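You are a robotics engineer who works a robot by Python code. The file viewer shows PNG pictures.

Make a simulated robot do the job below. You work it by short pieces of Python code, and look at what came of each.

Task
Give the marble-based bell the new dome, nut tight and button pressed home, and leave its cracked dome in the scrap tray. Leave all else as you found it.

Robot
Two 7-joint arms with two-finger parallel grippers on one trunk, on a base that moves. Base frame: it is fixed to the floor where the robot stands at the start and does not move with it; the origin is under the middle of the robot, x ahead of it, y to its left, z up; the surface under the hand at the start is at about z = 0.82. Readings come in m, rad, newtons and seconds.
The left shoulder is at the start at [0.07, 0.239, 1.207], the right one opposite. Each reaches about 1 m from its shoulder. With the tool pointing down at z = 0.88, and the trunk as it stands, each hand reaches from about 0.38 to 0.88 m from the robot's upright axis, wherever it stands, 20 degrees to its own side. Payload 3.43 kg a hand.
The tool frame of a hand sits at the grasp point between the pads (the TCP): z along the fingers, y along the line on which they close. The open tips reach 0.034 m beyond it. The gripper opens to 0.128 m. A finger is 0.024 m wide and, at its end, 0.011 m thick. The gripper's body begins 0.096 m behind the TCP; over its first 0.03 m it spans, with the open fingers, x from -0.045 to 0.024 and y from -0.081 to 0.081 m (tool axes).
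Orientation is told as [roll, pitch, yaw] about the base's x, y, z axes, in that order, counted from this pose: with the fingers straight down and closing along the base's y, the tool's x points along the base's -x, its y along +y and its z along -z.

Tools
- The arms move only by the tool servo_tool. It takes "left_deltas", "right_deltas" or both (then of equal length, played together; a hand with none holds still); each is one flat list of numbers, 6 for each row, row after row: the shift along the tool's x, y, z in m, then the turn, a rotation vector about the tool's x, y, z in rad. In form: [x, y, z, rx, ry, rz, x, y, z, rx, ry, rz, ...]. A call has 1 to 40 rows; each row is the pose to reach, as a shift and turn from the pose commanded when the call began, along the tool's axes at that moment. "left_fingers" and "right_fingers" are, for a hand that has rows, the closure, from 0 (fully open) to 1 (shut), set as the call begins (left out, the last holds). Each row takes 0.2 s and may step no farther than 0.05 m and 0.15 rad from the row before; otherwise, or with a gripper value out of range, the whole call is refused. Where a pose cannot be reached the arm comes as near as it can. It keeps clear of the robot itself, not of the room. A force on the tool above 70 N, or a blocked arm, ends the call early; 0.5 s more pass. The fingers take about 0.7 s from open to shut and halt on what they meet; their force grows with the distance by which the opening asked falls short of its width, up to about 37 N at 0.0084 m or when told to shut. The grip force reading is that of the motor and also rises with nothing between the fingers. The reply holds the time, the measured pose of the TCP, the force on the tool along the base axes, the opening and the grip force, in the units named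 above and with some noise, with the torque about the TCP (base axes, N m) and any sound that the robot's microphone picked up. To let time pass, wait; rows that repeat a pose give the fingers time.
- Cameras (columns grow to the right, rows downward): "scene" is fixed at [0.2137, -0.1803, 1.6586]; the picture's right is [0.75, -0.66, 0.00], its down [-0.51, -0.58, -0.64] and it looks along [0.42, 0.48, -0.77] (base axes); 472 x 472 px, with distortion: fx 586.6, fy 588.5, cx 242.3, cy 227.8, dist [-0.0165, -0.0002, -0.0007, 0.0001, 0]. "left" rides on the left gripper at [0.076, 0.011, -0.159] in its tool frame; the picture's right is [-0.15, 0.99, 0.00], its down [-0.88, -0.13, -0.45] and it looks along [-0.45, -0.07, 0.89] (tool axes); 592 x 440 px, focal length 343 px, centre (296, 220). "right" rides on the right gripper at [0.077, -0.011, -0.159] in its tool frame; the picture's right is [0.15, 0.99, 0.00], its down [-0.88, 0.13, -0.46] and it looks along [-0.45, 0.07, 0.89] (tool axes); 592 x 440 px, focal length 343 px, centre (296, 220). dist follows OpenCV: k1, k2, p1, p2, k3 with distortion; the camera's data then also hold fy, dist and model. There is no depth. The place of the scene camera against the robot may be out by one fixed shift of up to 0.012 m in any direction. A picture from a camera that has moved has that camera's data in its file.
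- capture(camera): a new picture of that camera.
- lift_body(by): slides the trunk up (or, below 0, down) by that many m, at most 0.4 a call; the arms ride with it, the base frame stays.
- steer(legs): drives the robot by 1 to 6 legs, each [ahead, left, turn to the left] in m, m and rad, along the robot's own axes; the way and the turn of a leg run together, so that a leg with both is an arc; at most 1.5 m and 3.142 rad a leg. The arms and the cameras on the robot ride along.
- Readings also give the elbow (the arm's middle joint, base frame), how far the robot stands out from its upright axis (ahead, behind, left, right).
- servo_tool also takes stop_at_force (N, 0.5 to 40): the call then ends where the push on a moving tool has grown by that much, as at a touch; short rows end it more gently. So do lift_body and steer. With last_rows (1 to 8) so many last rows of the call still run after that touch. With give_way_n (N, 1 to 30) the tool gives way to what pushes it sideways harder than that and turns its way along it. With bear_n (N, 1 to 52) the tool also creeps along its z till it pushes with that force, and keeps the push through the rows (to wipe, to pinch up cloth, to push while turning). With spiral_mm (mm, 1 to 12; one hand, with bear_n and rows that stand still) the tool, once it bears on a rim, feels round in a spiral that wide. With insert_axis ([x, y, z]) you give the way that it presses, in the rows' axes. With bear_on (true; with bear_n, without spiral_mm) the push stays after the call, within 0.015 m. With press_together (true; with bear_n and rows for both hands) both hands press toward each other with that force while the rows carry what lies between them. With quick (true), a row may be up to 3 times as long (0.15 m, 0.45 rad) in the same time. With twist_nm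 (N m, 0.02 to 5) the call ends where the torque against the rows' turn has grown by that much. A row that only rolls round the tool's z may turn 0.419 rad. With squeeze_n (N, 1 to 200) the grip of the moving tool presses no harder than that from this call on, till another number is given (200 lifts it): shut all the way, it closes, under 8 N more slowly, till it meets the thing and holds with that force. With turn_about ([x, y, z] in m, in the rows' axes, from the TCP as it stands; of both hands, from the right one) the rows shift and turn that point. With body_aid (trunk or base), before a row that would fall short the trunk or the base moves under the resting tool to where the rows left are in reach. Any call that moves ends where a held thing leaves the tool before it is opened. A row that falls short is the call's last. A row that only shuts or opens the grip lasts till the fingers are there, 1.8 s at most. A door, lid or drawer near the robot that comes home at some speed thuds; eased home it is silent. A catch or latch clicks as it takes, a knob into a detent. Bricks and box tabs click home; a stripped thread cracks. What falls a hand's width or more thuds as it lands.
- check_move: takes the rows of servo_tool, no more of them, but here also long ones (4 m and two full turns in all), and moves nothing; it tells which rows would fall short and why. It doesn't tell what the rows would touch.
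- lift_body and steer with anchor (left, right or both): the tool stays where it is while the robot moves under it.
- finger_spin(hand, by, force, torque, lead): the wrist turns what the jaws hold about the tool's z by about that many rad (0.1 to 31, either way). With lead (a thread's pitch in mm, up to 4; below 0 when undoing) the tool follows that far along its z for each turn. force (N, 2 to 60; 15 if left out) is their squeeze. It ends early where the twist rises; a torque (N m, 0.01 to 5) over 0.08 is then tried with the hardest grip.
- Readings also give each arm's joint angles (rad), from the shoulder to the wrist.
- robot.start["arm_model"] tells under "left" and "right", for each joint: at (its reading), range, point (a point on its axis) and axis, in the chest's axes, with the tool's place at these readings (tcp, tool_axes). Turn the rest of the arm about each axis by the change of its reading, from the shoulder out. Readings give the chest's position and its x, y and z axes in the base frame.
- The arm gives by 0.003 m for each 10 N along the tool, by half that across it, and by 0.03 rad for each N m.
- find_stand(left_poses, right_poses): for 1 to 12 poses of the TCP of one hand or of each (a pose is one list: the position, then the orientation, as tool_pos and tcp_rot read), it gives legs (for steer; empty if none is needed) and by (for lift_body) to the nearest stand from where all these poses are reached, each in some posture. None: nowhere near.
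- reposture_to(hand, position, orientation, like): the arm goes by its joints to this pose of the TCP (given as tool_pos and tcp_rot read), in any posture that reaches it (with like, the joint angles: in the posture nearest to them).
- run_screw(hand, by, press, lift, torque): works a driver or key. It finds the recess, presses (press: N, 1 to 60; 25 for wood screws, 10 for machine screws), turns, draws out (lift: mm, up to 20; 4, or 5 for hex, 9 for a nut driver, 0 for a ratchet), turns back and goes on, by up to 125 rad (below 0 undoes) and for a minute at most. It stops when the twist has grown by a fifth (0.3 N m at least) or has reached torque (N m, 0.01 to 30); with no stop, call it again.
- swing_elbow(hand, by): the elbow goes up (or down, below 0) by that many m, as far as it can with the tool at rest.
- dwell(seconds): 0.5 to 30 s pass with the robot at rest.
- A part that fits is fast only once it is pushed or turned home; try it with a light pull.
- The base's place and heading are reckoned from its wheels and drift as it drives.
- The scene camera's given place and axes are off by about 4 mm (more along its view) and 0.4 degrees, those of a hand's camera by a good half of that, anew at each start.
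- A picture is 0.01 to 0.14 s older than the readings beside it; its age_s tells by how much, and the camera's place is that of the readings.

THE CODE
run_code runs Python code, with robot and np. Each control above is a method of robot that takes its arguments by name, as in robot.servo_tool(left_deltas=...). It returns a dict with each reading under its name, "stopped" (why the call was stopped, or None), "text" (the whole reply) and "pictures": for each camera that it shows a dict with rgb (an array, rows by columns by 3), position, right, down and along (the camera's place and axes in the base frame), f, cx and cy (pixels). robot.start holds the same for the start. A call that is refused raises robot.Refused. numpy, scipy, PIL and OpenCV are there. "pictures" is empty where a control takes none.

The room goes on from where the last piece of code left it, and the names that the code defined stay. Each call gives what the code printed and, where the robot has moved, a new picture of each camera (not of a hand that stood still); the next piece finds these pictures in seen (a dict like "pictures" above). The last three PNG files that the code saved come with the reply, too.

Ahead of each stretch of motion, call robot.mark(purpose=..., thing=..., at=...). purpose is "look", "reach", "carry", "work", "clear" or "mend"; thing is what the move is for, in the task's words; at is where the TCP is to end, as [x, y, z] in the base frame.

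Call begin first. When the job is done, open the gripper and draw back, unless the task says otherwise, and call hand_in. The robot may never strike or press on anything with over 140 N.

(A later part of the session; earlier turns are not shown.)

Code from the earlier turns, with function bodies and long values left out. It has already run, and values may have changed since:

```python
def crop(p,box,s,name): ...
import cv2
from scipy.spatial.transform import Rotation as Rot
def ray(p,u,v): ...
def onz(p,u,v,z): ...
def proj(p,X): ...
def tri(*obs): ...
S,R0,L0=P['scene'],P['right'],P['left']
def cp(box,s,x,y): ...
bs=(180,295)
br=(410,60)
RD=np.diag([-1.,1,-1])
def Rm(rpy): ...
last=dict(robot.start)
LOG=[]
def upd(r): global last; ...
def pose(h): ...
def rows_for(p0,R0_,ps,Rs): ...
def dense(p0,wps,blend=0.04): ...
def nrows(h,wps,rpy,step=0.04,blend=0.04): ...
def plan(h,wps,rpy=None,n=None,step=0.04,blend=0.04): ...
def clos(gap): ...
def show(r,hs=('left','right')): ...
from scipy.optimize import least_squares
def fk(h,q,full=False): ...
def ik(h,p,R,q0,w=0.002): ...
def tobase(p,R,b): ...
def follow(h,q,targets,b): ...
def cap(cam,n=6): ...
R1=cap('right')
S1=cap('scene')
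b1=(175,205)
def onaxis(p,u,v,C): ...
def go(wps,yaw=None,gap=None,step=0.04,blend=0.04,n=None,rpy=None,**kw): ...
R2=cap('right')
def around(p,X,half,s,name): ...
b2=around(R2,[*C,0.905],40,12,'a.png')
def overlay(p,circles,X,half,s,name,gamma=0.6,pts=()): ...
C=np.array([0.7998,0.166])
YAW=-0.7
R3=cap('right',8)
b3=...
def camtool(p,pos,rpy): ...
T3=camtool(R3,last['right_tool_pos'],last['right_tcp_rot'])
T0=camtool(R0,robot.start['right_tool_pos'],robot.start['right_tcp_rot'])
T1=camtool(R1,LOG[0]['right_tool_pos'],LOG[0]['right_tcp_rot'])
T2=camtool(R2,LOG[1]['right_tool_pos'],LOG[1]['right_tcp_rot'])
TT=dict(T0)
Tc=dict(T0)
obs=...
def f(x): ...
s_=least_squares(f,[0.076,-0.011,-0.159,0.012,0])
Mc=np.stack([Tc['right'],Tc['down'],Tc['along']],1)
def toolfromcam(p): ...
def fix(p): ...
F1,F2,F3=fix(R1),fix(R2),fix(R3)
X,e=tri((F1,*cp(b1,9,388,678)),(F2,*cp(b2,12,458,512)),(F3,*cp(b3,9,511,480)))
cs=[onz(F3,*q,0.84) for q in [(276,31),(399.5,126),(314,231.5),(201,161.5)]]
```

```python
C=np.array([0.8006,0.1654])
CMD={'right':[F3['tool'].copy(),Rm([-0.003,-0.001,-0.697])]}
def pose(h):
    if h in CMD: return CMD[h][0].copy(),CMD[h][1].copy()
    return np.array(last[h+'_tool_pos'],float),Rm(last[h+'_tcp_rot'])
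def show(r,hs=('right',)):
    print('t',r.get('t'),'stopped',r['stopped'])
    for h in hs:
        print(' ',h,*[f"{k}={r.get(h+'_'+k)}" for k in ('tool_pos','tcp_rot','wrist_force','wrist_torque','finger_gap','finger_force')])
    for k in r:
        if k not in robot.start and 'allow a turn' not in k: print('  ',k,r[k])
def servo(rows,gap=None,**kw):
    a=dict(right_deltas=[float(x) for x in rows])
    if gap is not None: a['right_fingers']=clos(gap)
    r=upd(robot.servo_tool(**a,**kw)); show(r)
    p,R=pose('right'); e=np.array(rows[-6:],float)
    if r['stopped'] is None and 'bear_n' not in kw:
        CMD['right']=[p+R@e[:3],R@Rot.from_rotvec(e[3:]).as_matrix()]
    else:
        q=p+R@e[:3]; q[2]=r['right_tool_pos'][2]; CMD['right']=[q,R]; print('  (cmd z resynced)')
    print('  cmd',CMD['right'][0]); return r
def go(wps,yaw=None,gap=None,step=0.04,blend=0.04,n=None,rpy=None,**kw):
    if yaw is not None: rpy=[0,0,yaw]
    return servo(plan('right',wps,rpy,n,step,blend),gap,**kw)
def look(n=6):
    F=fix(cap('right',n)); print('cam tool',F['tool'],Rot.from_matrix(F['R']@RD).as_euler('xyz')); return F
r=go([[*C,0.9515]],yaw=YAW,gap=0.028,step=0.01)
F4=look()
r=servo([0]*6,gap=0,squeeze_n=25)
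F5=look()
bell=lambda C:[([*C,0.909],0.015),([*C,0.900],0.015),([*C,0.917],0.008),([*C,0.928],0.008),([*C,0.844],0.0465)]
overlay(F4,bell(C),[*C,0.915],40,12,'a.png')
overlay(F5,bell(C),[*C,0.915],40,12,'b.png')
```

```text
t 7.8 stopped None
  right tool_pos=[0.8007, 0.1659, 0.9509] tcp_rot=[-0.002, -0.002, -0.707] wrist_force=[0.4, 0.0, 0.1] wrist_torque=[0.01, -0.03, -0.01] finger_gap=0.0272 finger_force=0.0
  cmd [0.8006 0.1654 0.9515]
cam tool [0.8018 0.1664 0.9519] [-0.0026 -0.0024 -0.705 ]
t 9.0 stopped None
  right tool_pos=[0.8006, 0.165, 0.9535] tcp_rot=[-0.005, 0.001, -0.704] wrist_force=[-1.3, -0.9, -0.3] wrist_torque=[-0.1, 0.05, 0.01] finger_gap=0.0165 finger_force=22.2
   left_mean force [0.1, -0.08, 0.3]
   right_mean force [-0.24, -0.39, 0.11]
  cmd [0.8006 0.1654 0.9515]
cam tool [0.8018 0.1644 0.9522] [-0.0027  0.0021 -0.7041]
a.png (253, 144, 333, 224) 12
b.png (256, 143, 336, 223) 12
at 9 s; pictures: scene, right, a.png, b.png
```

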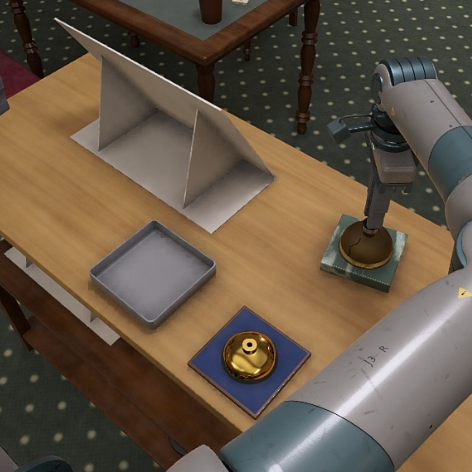

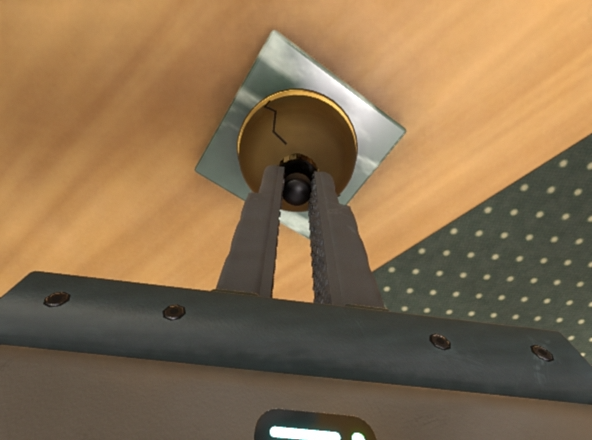

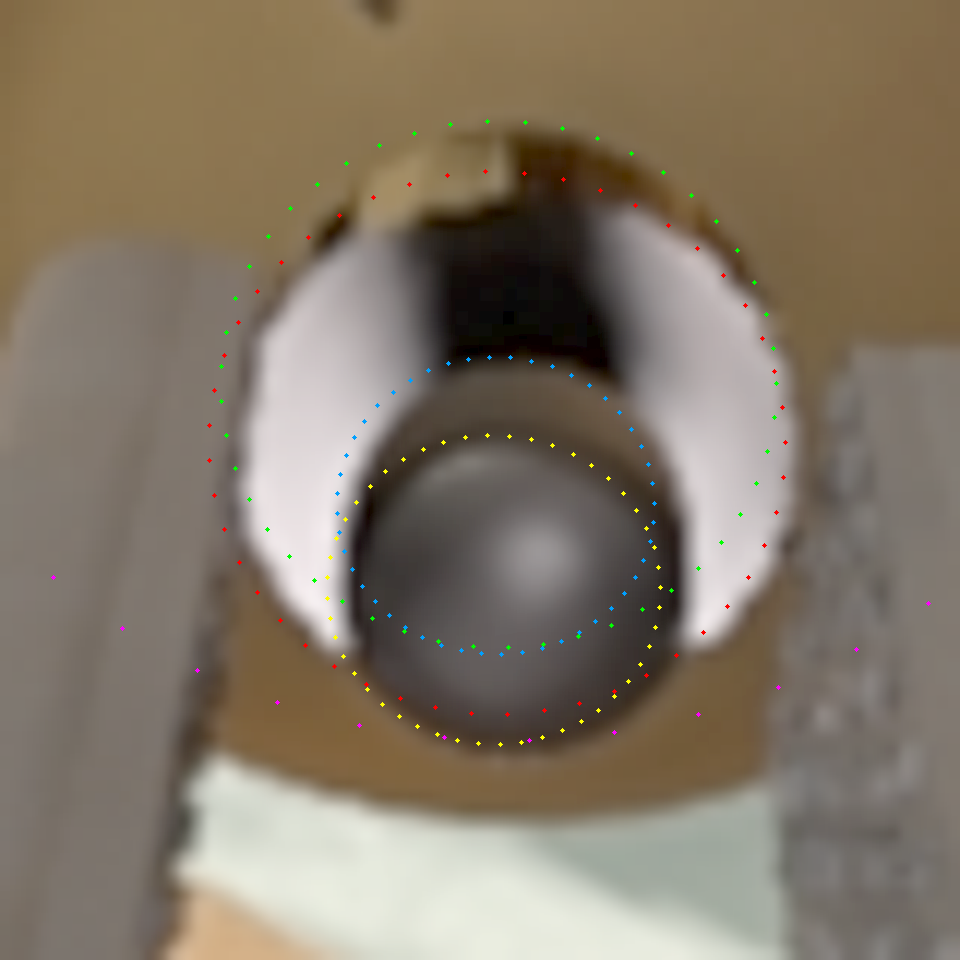

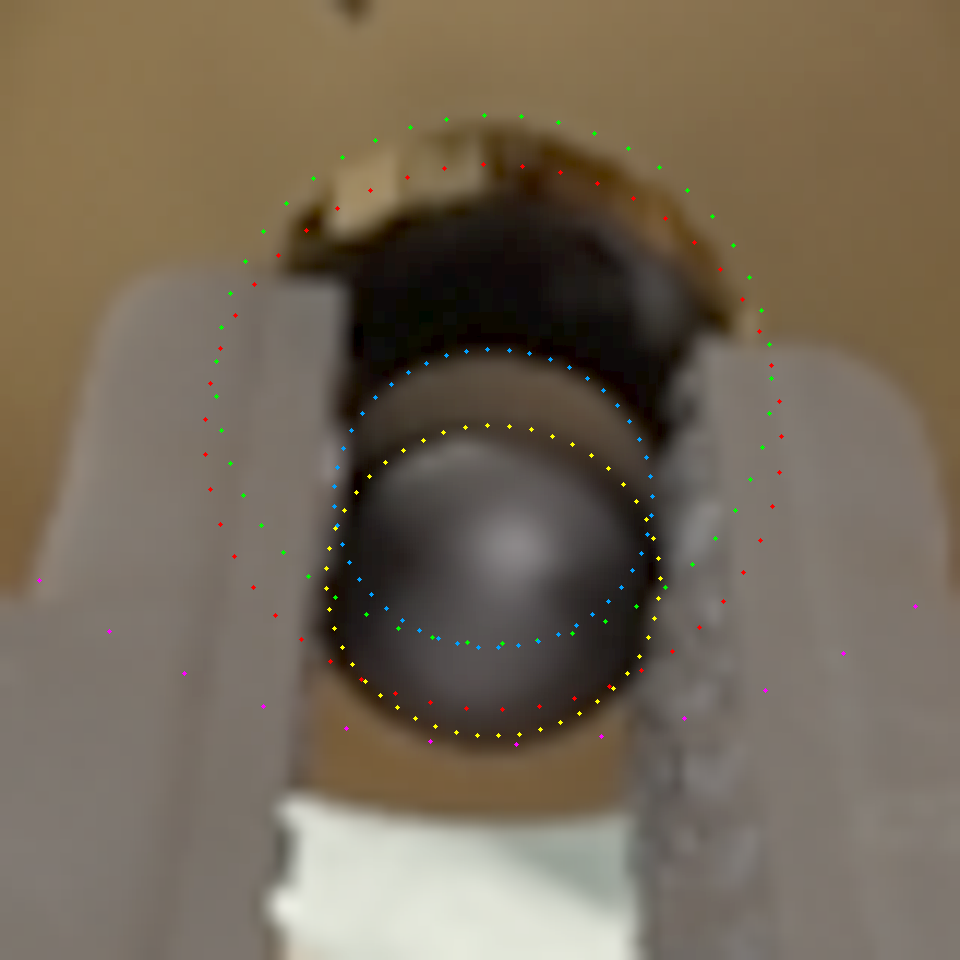

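```python
robot.mark(purpose="work",thing="the bell's button",at=[0.8006,0.1654,0.9595])
r=go([[*C,0.9595]],n=5,stop_at_force=16)
F6=look()
overlay(F6,bell(C),[*C,0.92],40,12,'a.png')
S2=cap('scene',4); crop(S2,(310,190,420,300),8,'c.png')
```

```text
t 10.4 stopped None
  right tool_pos=[0.8002, 0.1658, 0.9599] tcp_rot=[-0.005, 0.001, -0.704] wrist_force=[-1.5, -0.4, 0.8] wrist_torque=[-0.04, -0.02, 0.02] finger_gap=0.0165 finger_force=21.8
   heard pop
  cmd [0.8006 0.1654 0.9595]
cam tool [0.8019 0.1667 0.9596] [-0.0036  0.0023 -0.7046]
a.png (253, 143, 333, 223) 12
at 10 s; pictures: scene, right, a.png, c.png
```

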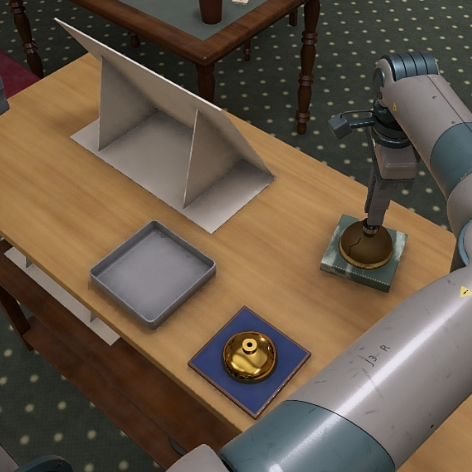

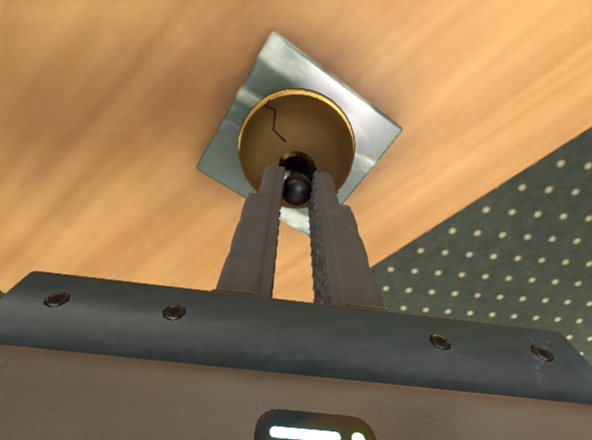

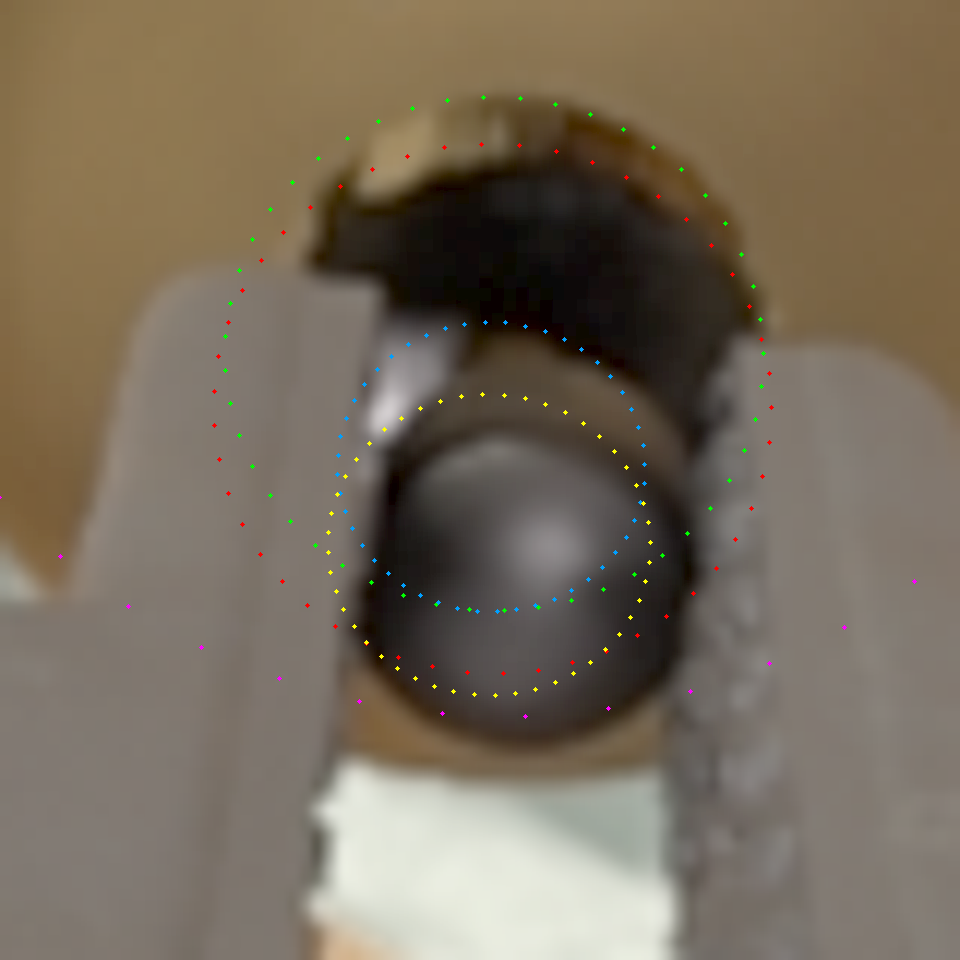

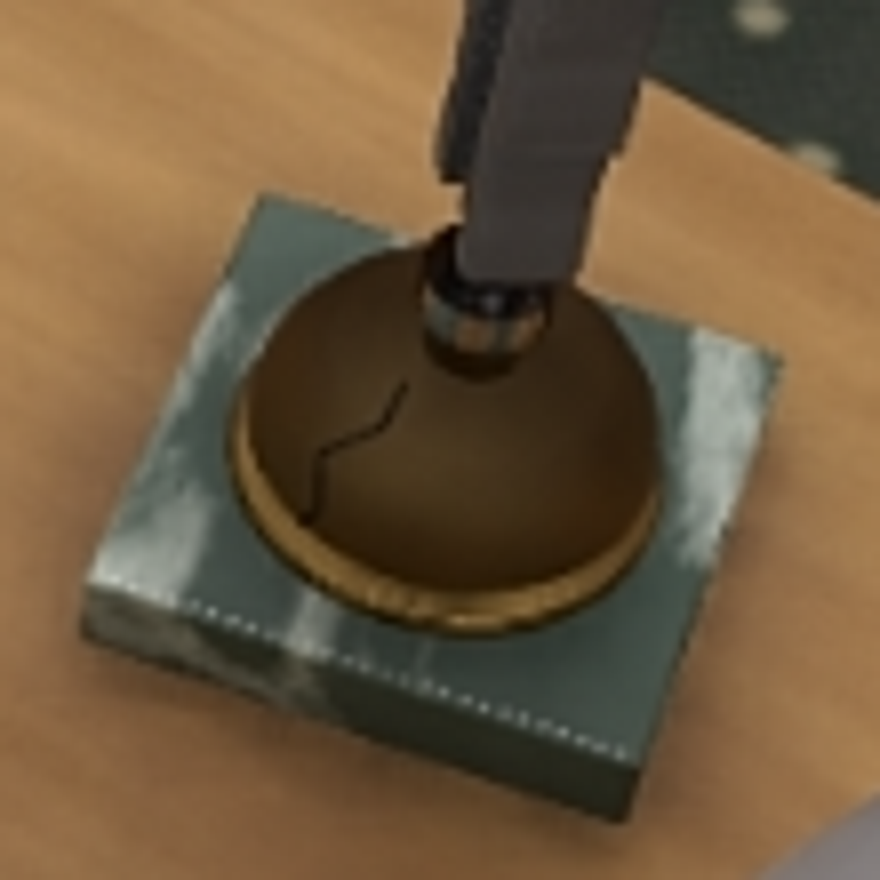

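```python
PB=np.array([0.715,0.01])
robot.mark(purpose="carry",thing="the bell's button",at=[*map(float,PB),0.855])
r=go([[*C,0.985]],step=0.013)
F7=look()
overlay(F7,[],[*C,0.93],40,12,'a.png')
S2=cap('scene',4); crop(S2,(310,180,420,290),8,'c.png')
```

```text
t 11.4 stopped None
  right tool_pos=[0.8002, 0.1665, 0.985] tcp_rot=[-0.005, 0.003, -0.704] wrist_force=[-0.3, -0.3, 0.4] wrist_torque=[-0.02, 0.01, 0.0] finger_gap=0.0165 finger_force=21.3
  cmd [0.8006 0.1654 0.985 ]
cam tool [0.8028 0.1659 0.9836] [-0.0024  0.0023 -0.7027]
a.png (253, 134, 333, 214) 12
at 11 s; pictures: scene, right, a.png, c.png
```

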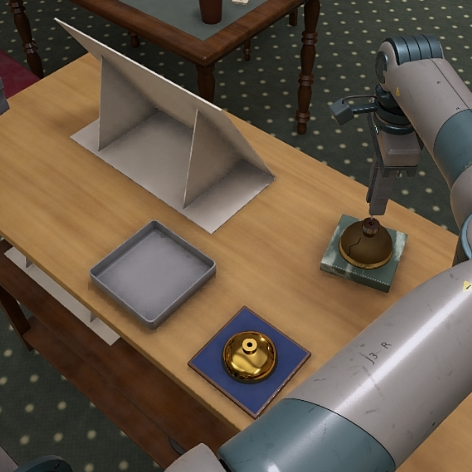

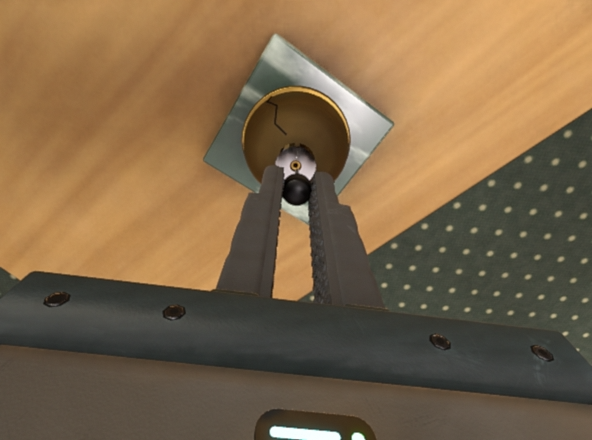

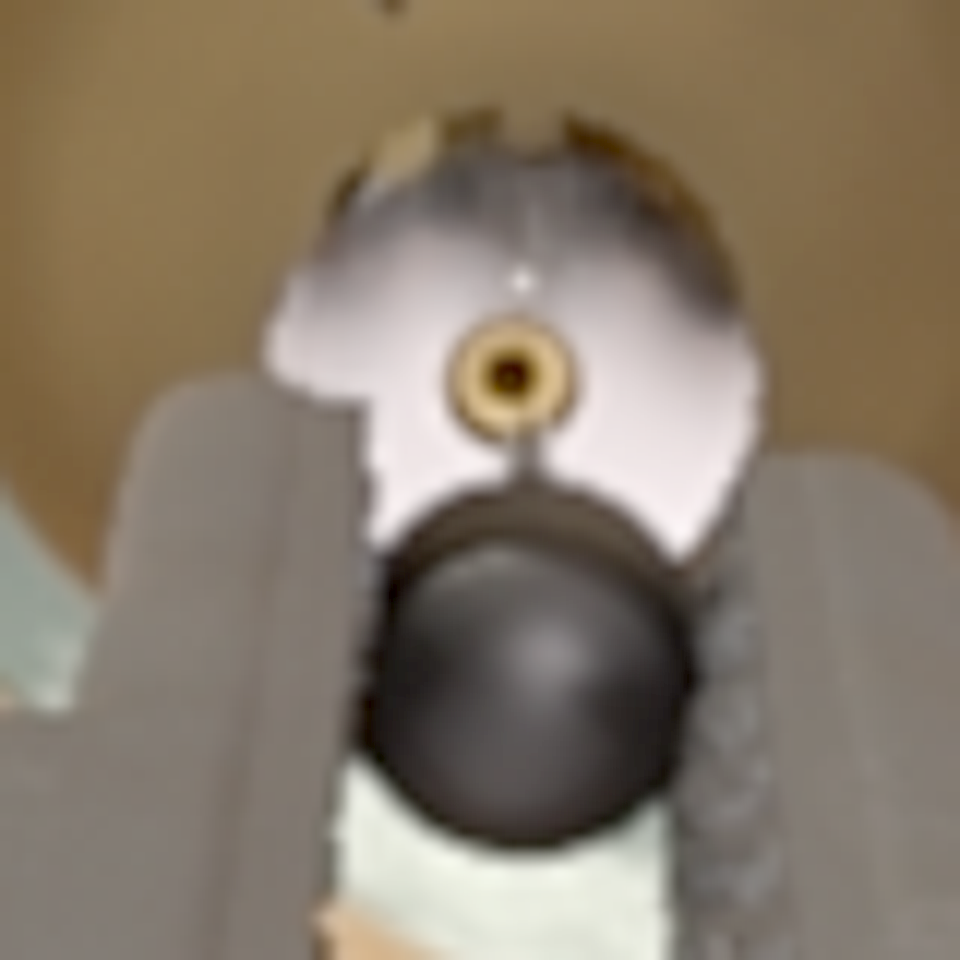

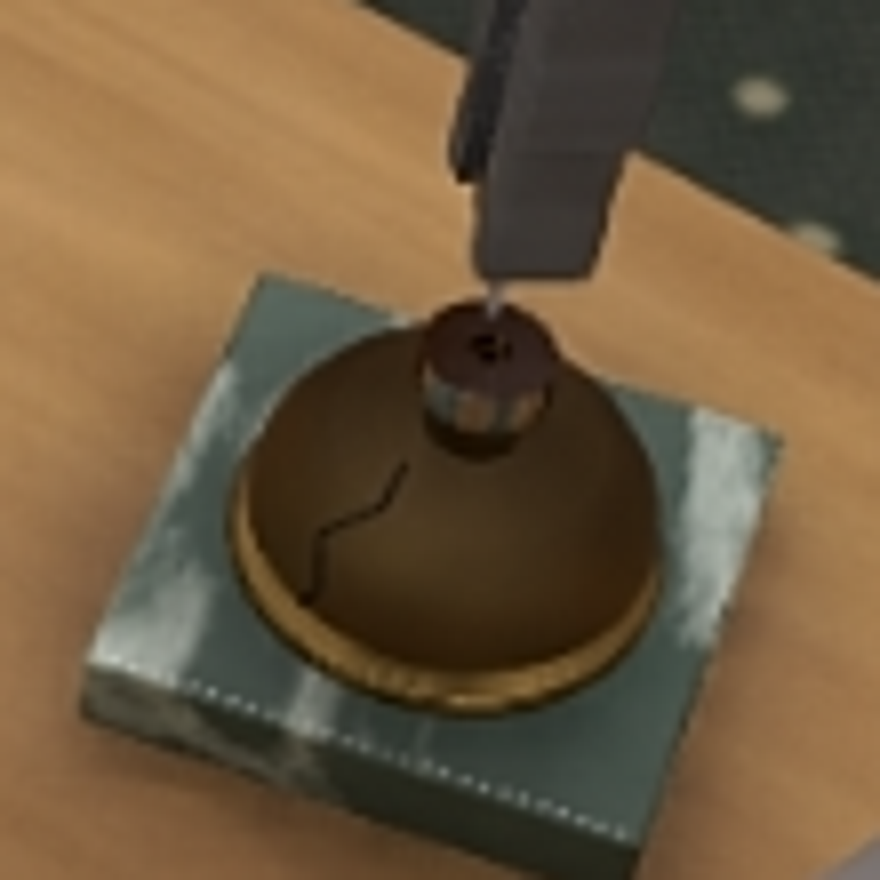

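```python
ND=np.array([0.509,0.151])
robot.mark(purpose="carry",thing="the bell's button",at=[0.509,0.151,0.906])
r=go([[0.77,0.164,0.995],[0.53,0.152,0.975],[*ND,0.953]],blend=0.05)
F8=look()
b8=overlay(F8,[([*ND,0.871],0.011),([*ND,0.83],0.0425)],[*ND,0.87],70,7,'a.png',gamma=0.8)
S2=cap('scene',4); crop(S2,(200,290,300,390),9,'c.png')
```

```text
t 14.3 stopped None
  right tool_pos=[0.5109, 0.1527, 0.9536] tcp_rot=[-0.003, 0.002, -0.704] wrist_force=[0.1, -0.2, -0.4] wrist_torque=[0.02, 0.01, 0.0] finger_gap=0.0165 finger_force=21.8
  cmd [0.509 0.151 0.953]
cam tool [0.5105 0.1516 0.9539] [-0.0052  0.0036 -0.7041]
a.png (224, 91, 364, 231) 7
at 14 s; pictures: scene, right, a.png, c.png
```

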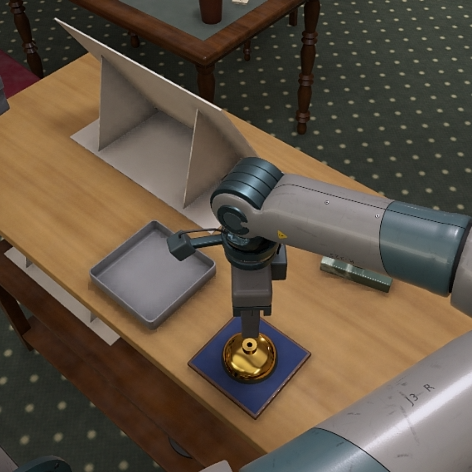

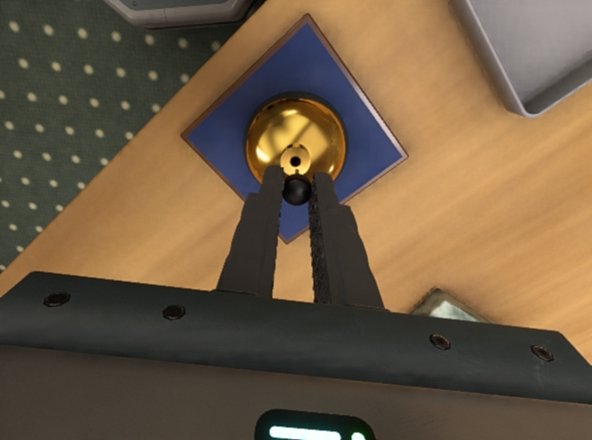

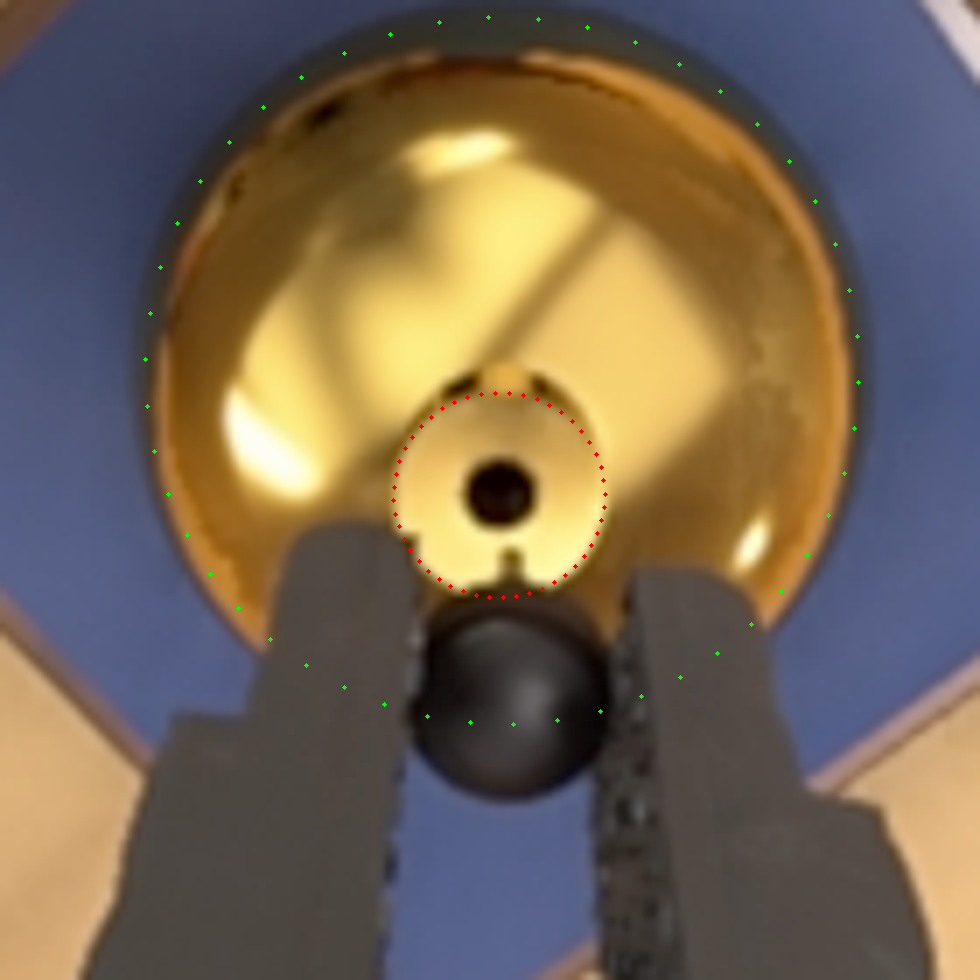

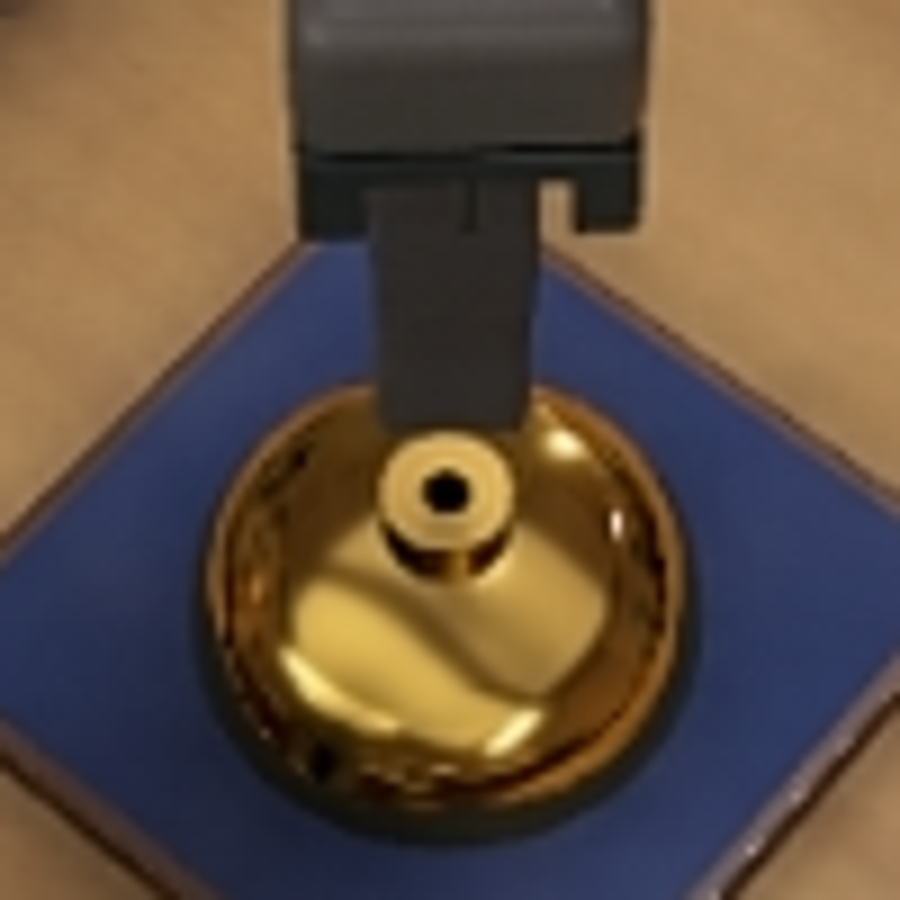

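```python
def intool(u,v,z):
    o,d=ray(Tc,u,v); return o+d*(z-o[2])/d[2]
tipuv=cp(b8,7,511,559); print(tipuv)
for z in (0.06,0.065,0.067,0.07): print('tip',intool(*tipuv,z))
print('head top',intool(*cp(b8,7,510,708),0.0235))
holeuv=cp(b8,7,500,494)
print('hole',intool(*holeuv,0.0825), onz(F8,*holeuv,0.871), tri((F8,*holeuv),(F1,*cp((225,0),6,418,445)),(fix(R0),*cp(br,6,550,502))))
print('post in F7',intool(*cp((253,134),12,512,374),0.985-0.909))
print('pad',[onz(F8,*q,0.8265) for q in [(308,13),(409,156),(287,243),(181,134)]])
```

```text
(296.5, 170.35714285714286)
tip [ 0.0018 -0.      0.06  ]
tip [0.0001 0.0003 0.065 ]
tip [-0.0006  0.0004  0.067 ]
tip [-0.0016  0.0005  0.07  ]
head top [ 0.0014 -0.0001  0.0235]
hole [ 0.001  -0.001   0.0825] [0.5087 0.1512 0.871 ] (array([0.5095, 0.1518, 0.8717]), [0.0010311549856038492, 0.0010930441379972044, 0.00021791201656425519])
post in F7 [ 0.0004 -0.0007  0.076 ]
pad [array([0.4322, 0.2098, 0.8265]), array([0.5679, 0.2289, 0.8265]), array([0.5856, 0.0937, 0.8265]), array([0.4504, 0.0755, 0.8265])]
at 14 s; pictures: none, as the robot has not moved
```

```python
p,R=pose('right'); NDc=(p+R@np.array([0.0005,-0.0012,0]))[:2]; print(NDc)
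r=go([[*NDc,0.945],[*NDc,0.903]],step=0.008,blend=0.003,stop_at_force=3)
F9=look()
overlay(F9,[([*ND,0.871],0.011),([*ND,0.83],0.0425)],[*ND,0.87],70,7,'a.png',gamma=0.8)
```

```text
[0.5078 0.1504]
t 17.0 stopped stopped in row 9 (right hand): the force on the tool changed by as much as was asked; the commanded pose now lies on the row's line, as far along as the tool got
  right tool_pos=[0.508, 0.1529, 0.914] tcp_rot=[-0.004, 0.002, -0.705] wrist_force=[0.0, 0.3, 0.1] wrist_torque=[0.02, -0.01, -0.01] finger_gap=0.0165 finger_force=21.9
   stopped in row 9 (right hand) the force on the tool changed by as much as was asked; the commanded pose now lies on the row's line, as far along as the tool got
  (cmd z resynced)
  cmd [0.5078 0.1504 0.914 ]
cam tool [0.5095 0.1521 0.9156] [-0.0036  0.0025 -0.7041]
a.png (224, 110, 364, 250) 7
at 17 s; pictures: scene, right, a.png
```

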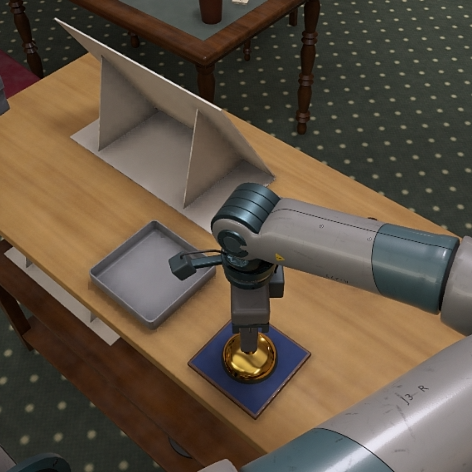

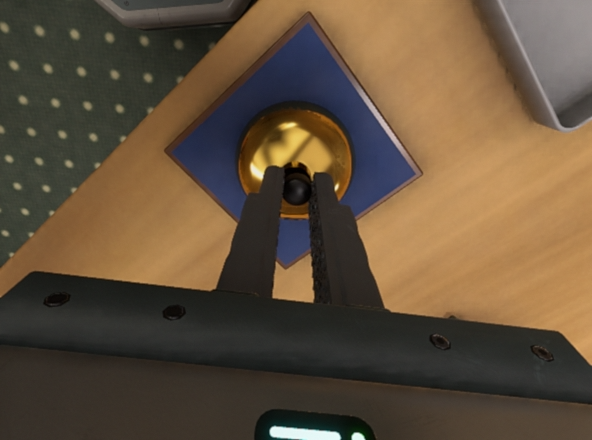

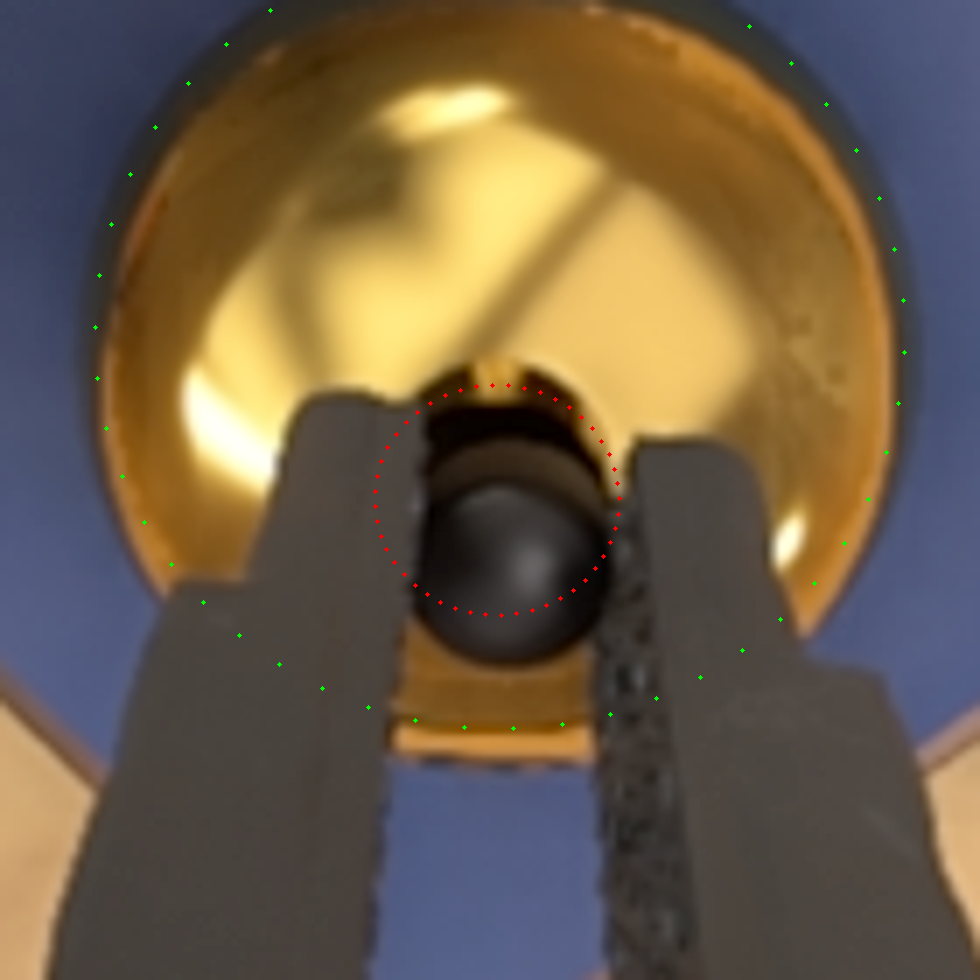

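```python
p,R=pose('right')
r=servo(np.concatenate([[0,0,z,0,0,0] for z in np.arange(1,8)*0.0015]),stop_at_force=4)
F10=look()
overlay(F10,[([*ND,0.871],0.011),([*ND,0.83],0.0425)],[*ND,0.87],70,7,'a.png',gamma=0.8)
```

```text
t 18.0 stopped stopped in row 3 (right hand): the force on the tool changed by as much as was asked; the commanded pose now lies on the row's line, as far along as the tool got
  right tool_pos=[0.5085, 0.153, 0.914] tcp_rot=[-0.004, 0.002, -0.705] wrist_force=[0.9, 0.3, -0.7] wrist_torque=[0.01, 0.02, 0.01] finger_gap=0.0165 finger_force=21.9
   stopped in row 3 (right hand) the force on the tool changed by as much as was asked; the commanded pose now lies on the row's line, as far along as the tool got
  (cmd z resynced)
  cmd [0.5078 0.1504 0.914 ]
cam tool [0.51   0.1522 0.9156] [-0.0046  0.0017 -0.7042]
a.png (224, 110, 364, 250) 7
at 18 s; pictures: scene, a.png
```

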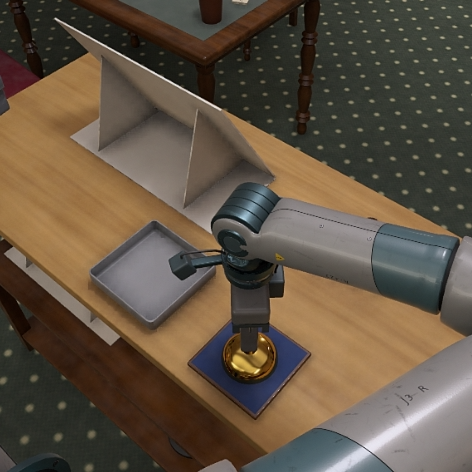

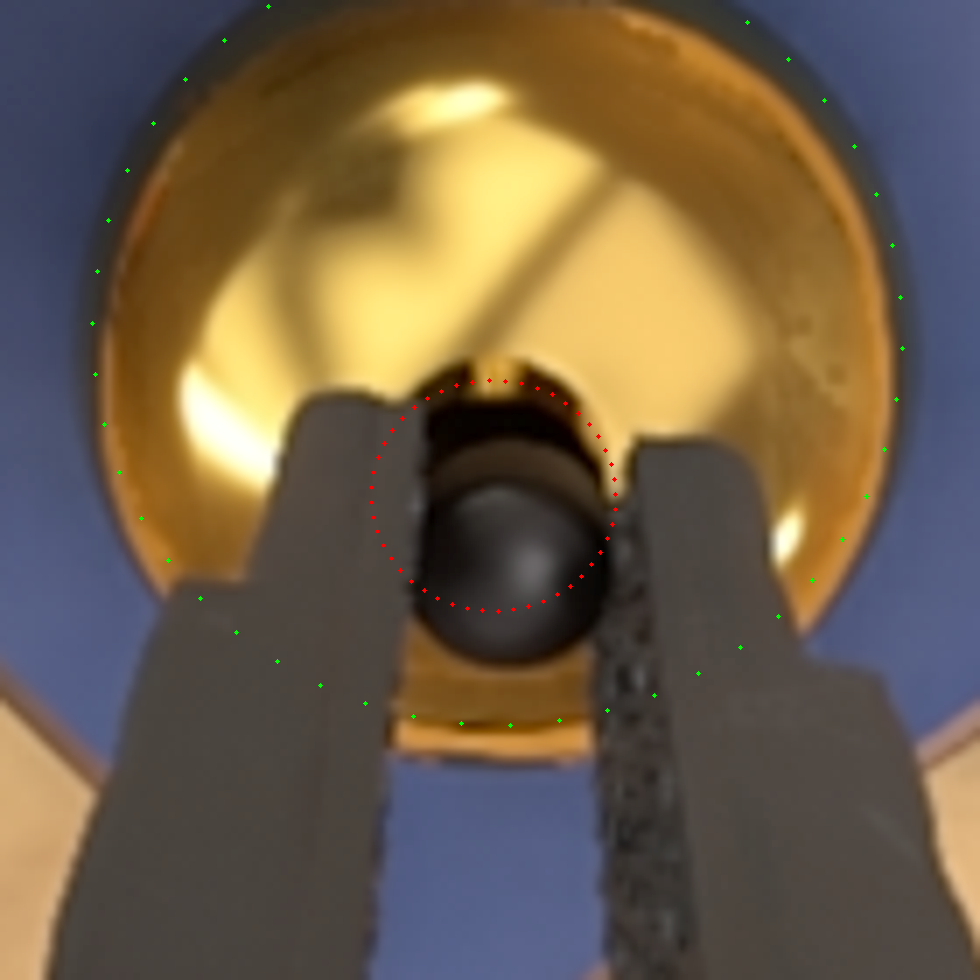

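```python
cs=[onz(R0,*cp(br,6,*q),0.8265) for q in [(667,735),(103,733),(208,135),(852,135)]]; c0=np.mean(cs,0)[:2]
print(c0,onaxis(R0,*cp(br,6,550,502),c0))
cs=[onz(S,*cp(bs,7,*q),0.8265) for q in [(450,75),(918,405),(528,862),(53,475)]]; c1=np.mean(cs,0)[:2]
print(c1,onaxis(S,*cp(bs,7,487,347),c1))
overlay(R0,[([*c0,0.871],0.011),([*c0,0.8265],0.044),([*c0,0.878],0.011)],[*c0,0.85],48,10,'a.png',gamma=0.8)
overlay(S1,[([*c1,0.871],0.011),([*c1,0.8265],0.044),([*c1,0.878],0.011)],[*c1,0.85],40,12,'b.png',gamma=0.8)
S2=cap('scene',4); crop(S2,(200,290,300,390),9,'c.png')
```

```text
[0.5083 0.154 ] (array([0.5085, 0.1539, 0.8691]), np.float64(1.2767594528615702))
[0.5075 0.1374] (array([0.5071, 0.1377, 0.8694]), np.float64(1.5051390394164519))
a.png (445, 91, 541, 187) 10
b.png (209, 310, 289, 390) 12
at 18 s; pictures: a.png, b.png, c.png
```

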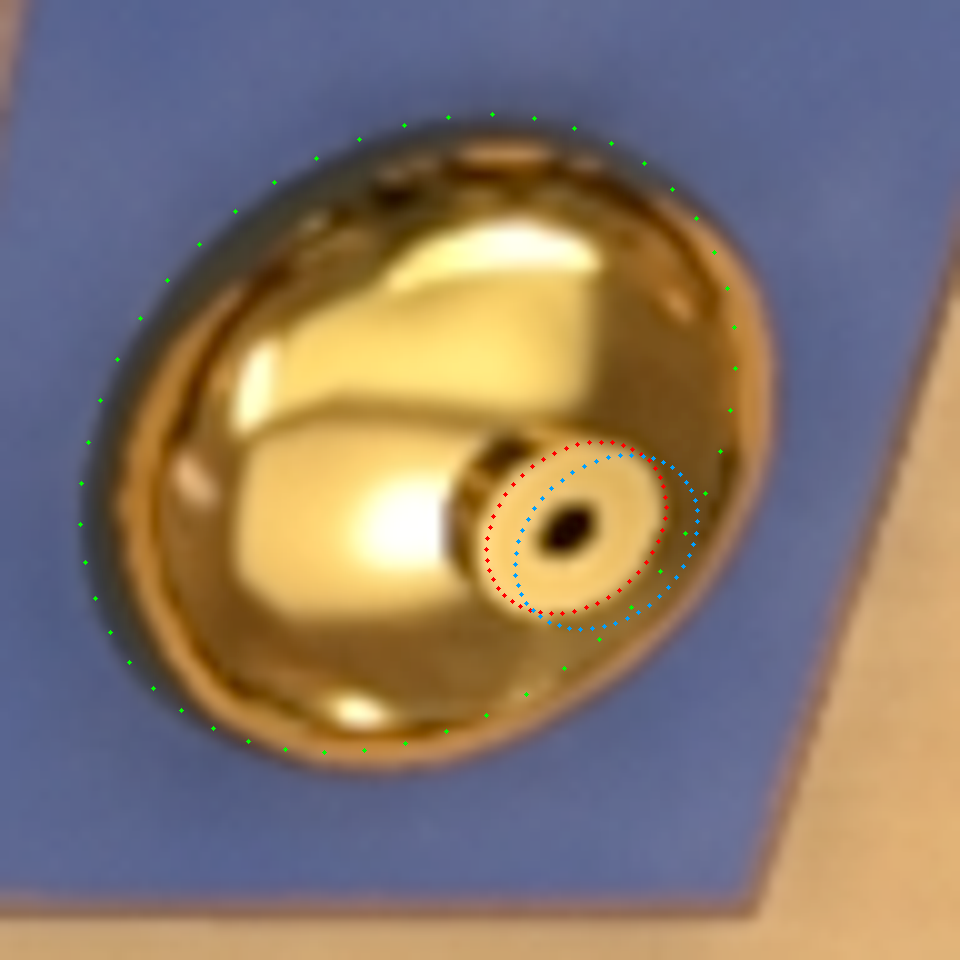

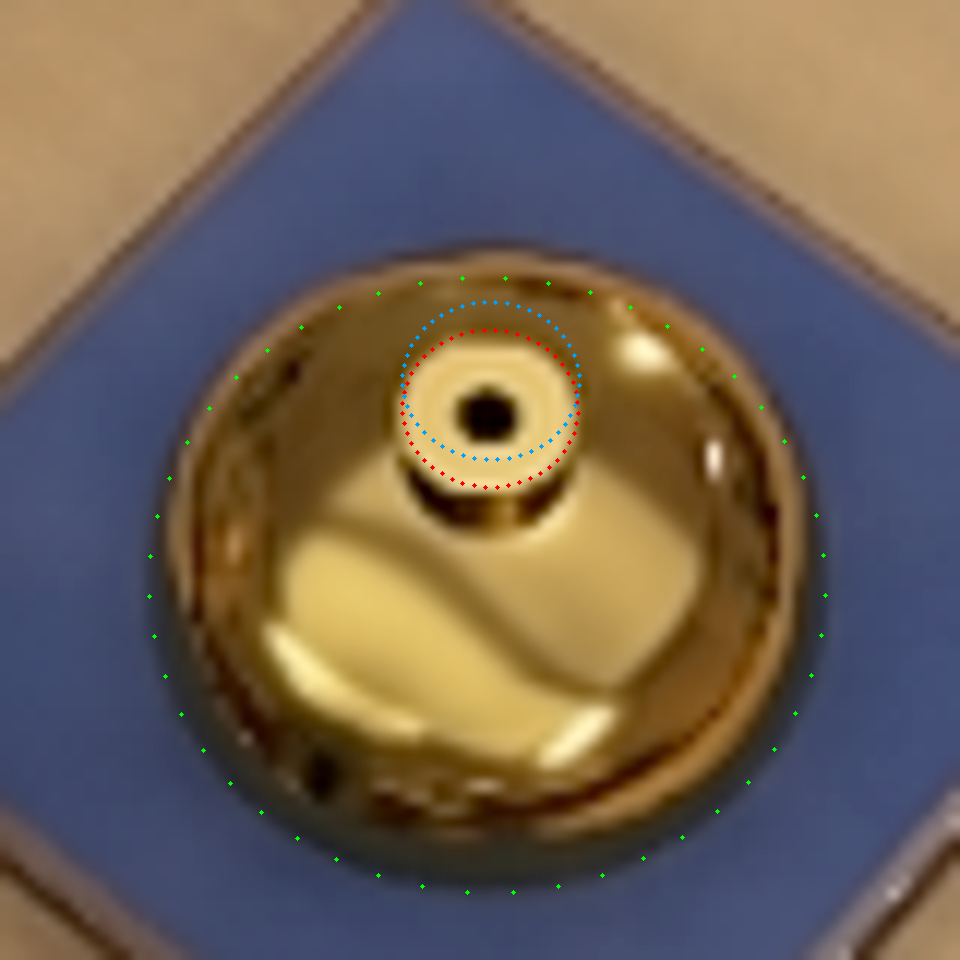

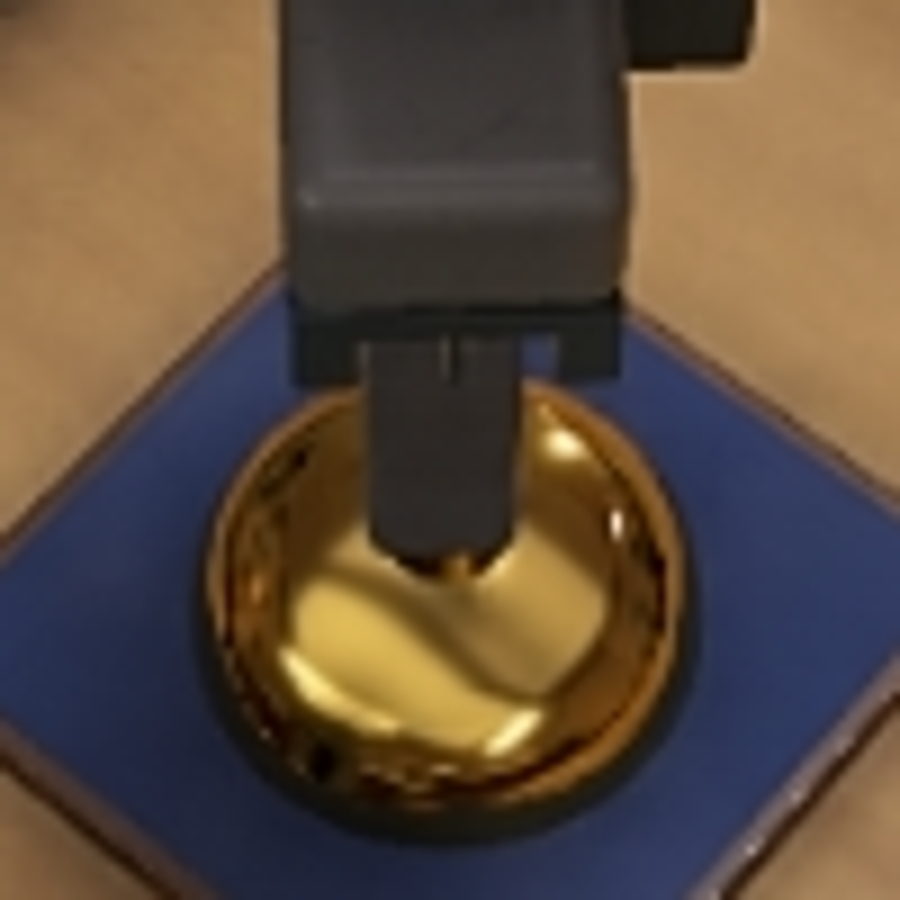

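```python
Sa=cap('scene',8)
r=servo([0.002,0,-0.0007,0,0,0, 0.004,0,-0.0007,0,0,0])
F11=look(); Sb=cap('scene',8)
def shift(pa,pb,box):
    a=cv2.cvtColor(pa['rgb'],cv2.COLOR_RGB2GRAY).astype(np.float32); b=cv2.cvtColor(pb['rgb'],cv2.COLOR_RGB2GRAY).astype(np.float32)
    x0,y0,x1,y1=box; m=14
    X0,Y0=max(0,x0-m),max(0,y0-m)
    res=cv2.matchTemplate(b[Y0:y1+m,X0:x1+m],a[y0:y1,x0:x1],cv2.TM_CCOEFF_NORMED)
    j,i=np.unravel_index(res.argmax(),res.shape)
    def sub(l,c,r_): return 0.5*(l-r_)/(l-2*c+r_)
    di=sub(*res[j,i-1:i+2]) if 0<i<res.shape[1]-1 else 0; dj=sub(*res[j-1:j+2,i]) if 0<j<res.shape[0]-1 else 0
    return np.array([X0+i+di-x0,Y0+j+dj-y0,res.max()])
print('dome',shift(F10,F11,(245,95,350,125)),'pad',shift(F10,F11,(155,135,190,170)),shift(F10,F11,(395,155,430,190)),'head',shift(F10,F11,(284,176,310,209)))
print('scene dome',shift(Sa,Sb,(220,360,280,388)))
crop(F10,(224,90,364,230),6,'a.png');crop(F11,(224,90,364,230),6,'b.png')
```

```text
t 19.0 stopped None
  right tool_pos=[0.5044, 0.1555, 0.9155] tcp_rot=[-0.004, 0.001, -0.704] wrist_force=[0.1, 0.0, 0.4] wrist_torque=[-0.02, 0.0, -0.02] finger_gap=0.0165 finger_force=22.2
  cmd [0.5048 0.153  0.9147]
cam tool [0.5053 0.1543 0.9159] [-0.0024  0.0021 -0.704 ]
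dome [1.2139 1.0319 0.9924] pad [1.7215 5.8364 0.9948] [-1.1131  5.5035  0.9828] head [0.0552 0.0953 0.9684]
scene dome [-2.513  -0.0181  0.9844]
at 19 s; pictures: scene, right, a.png, b.png
```

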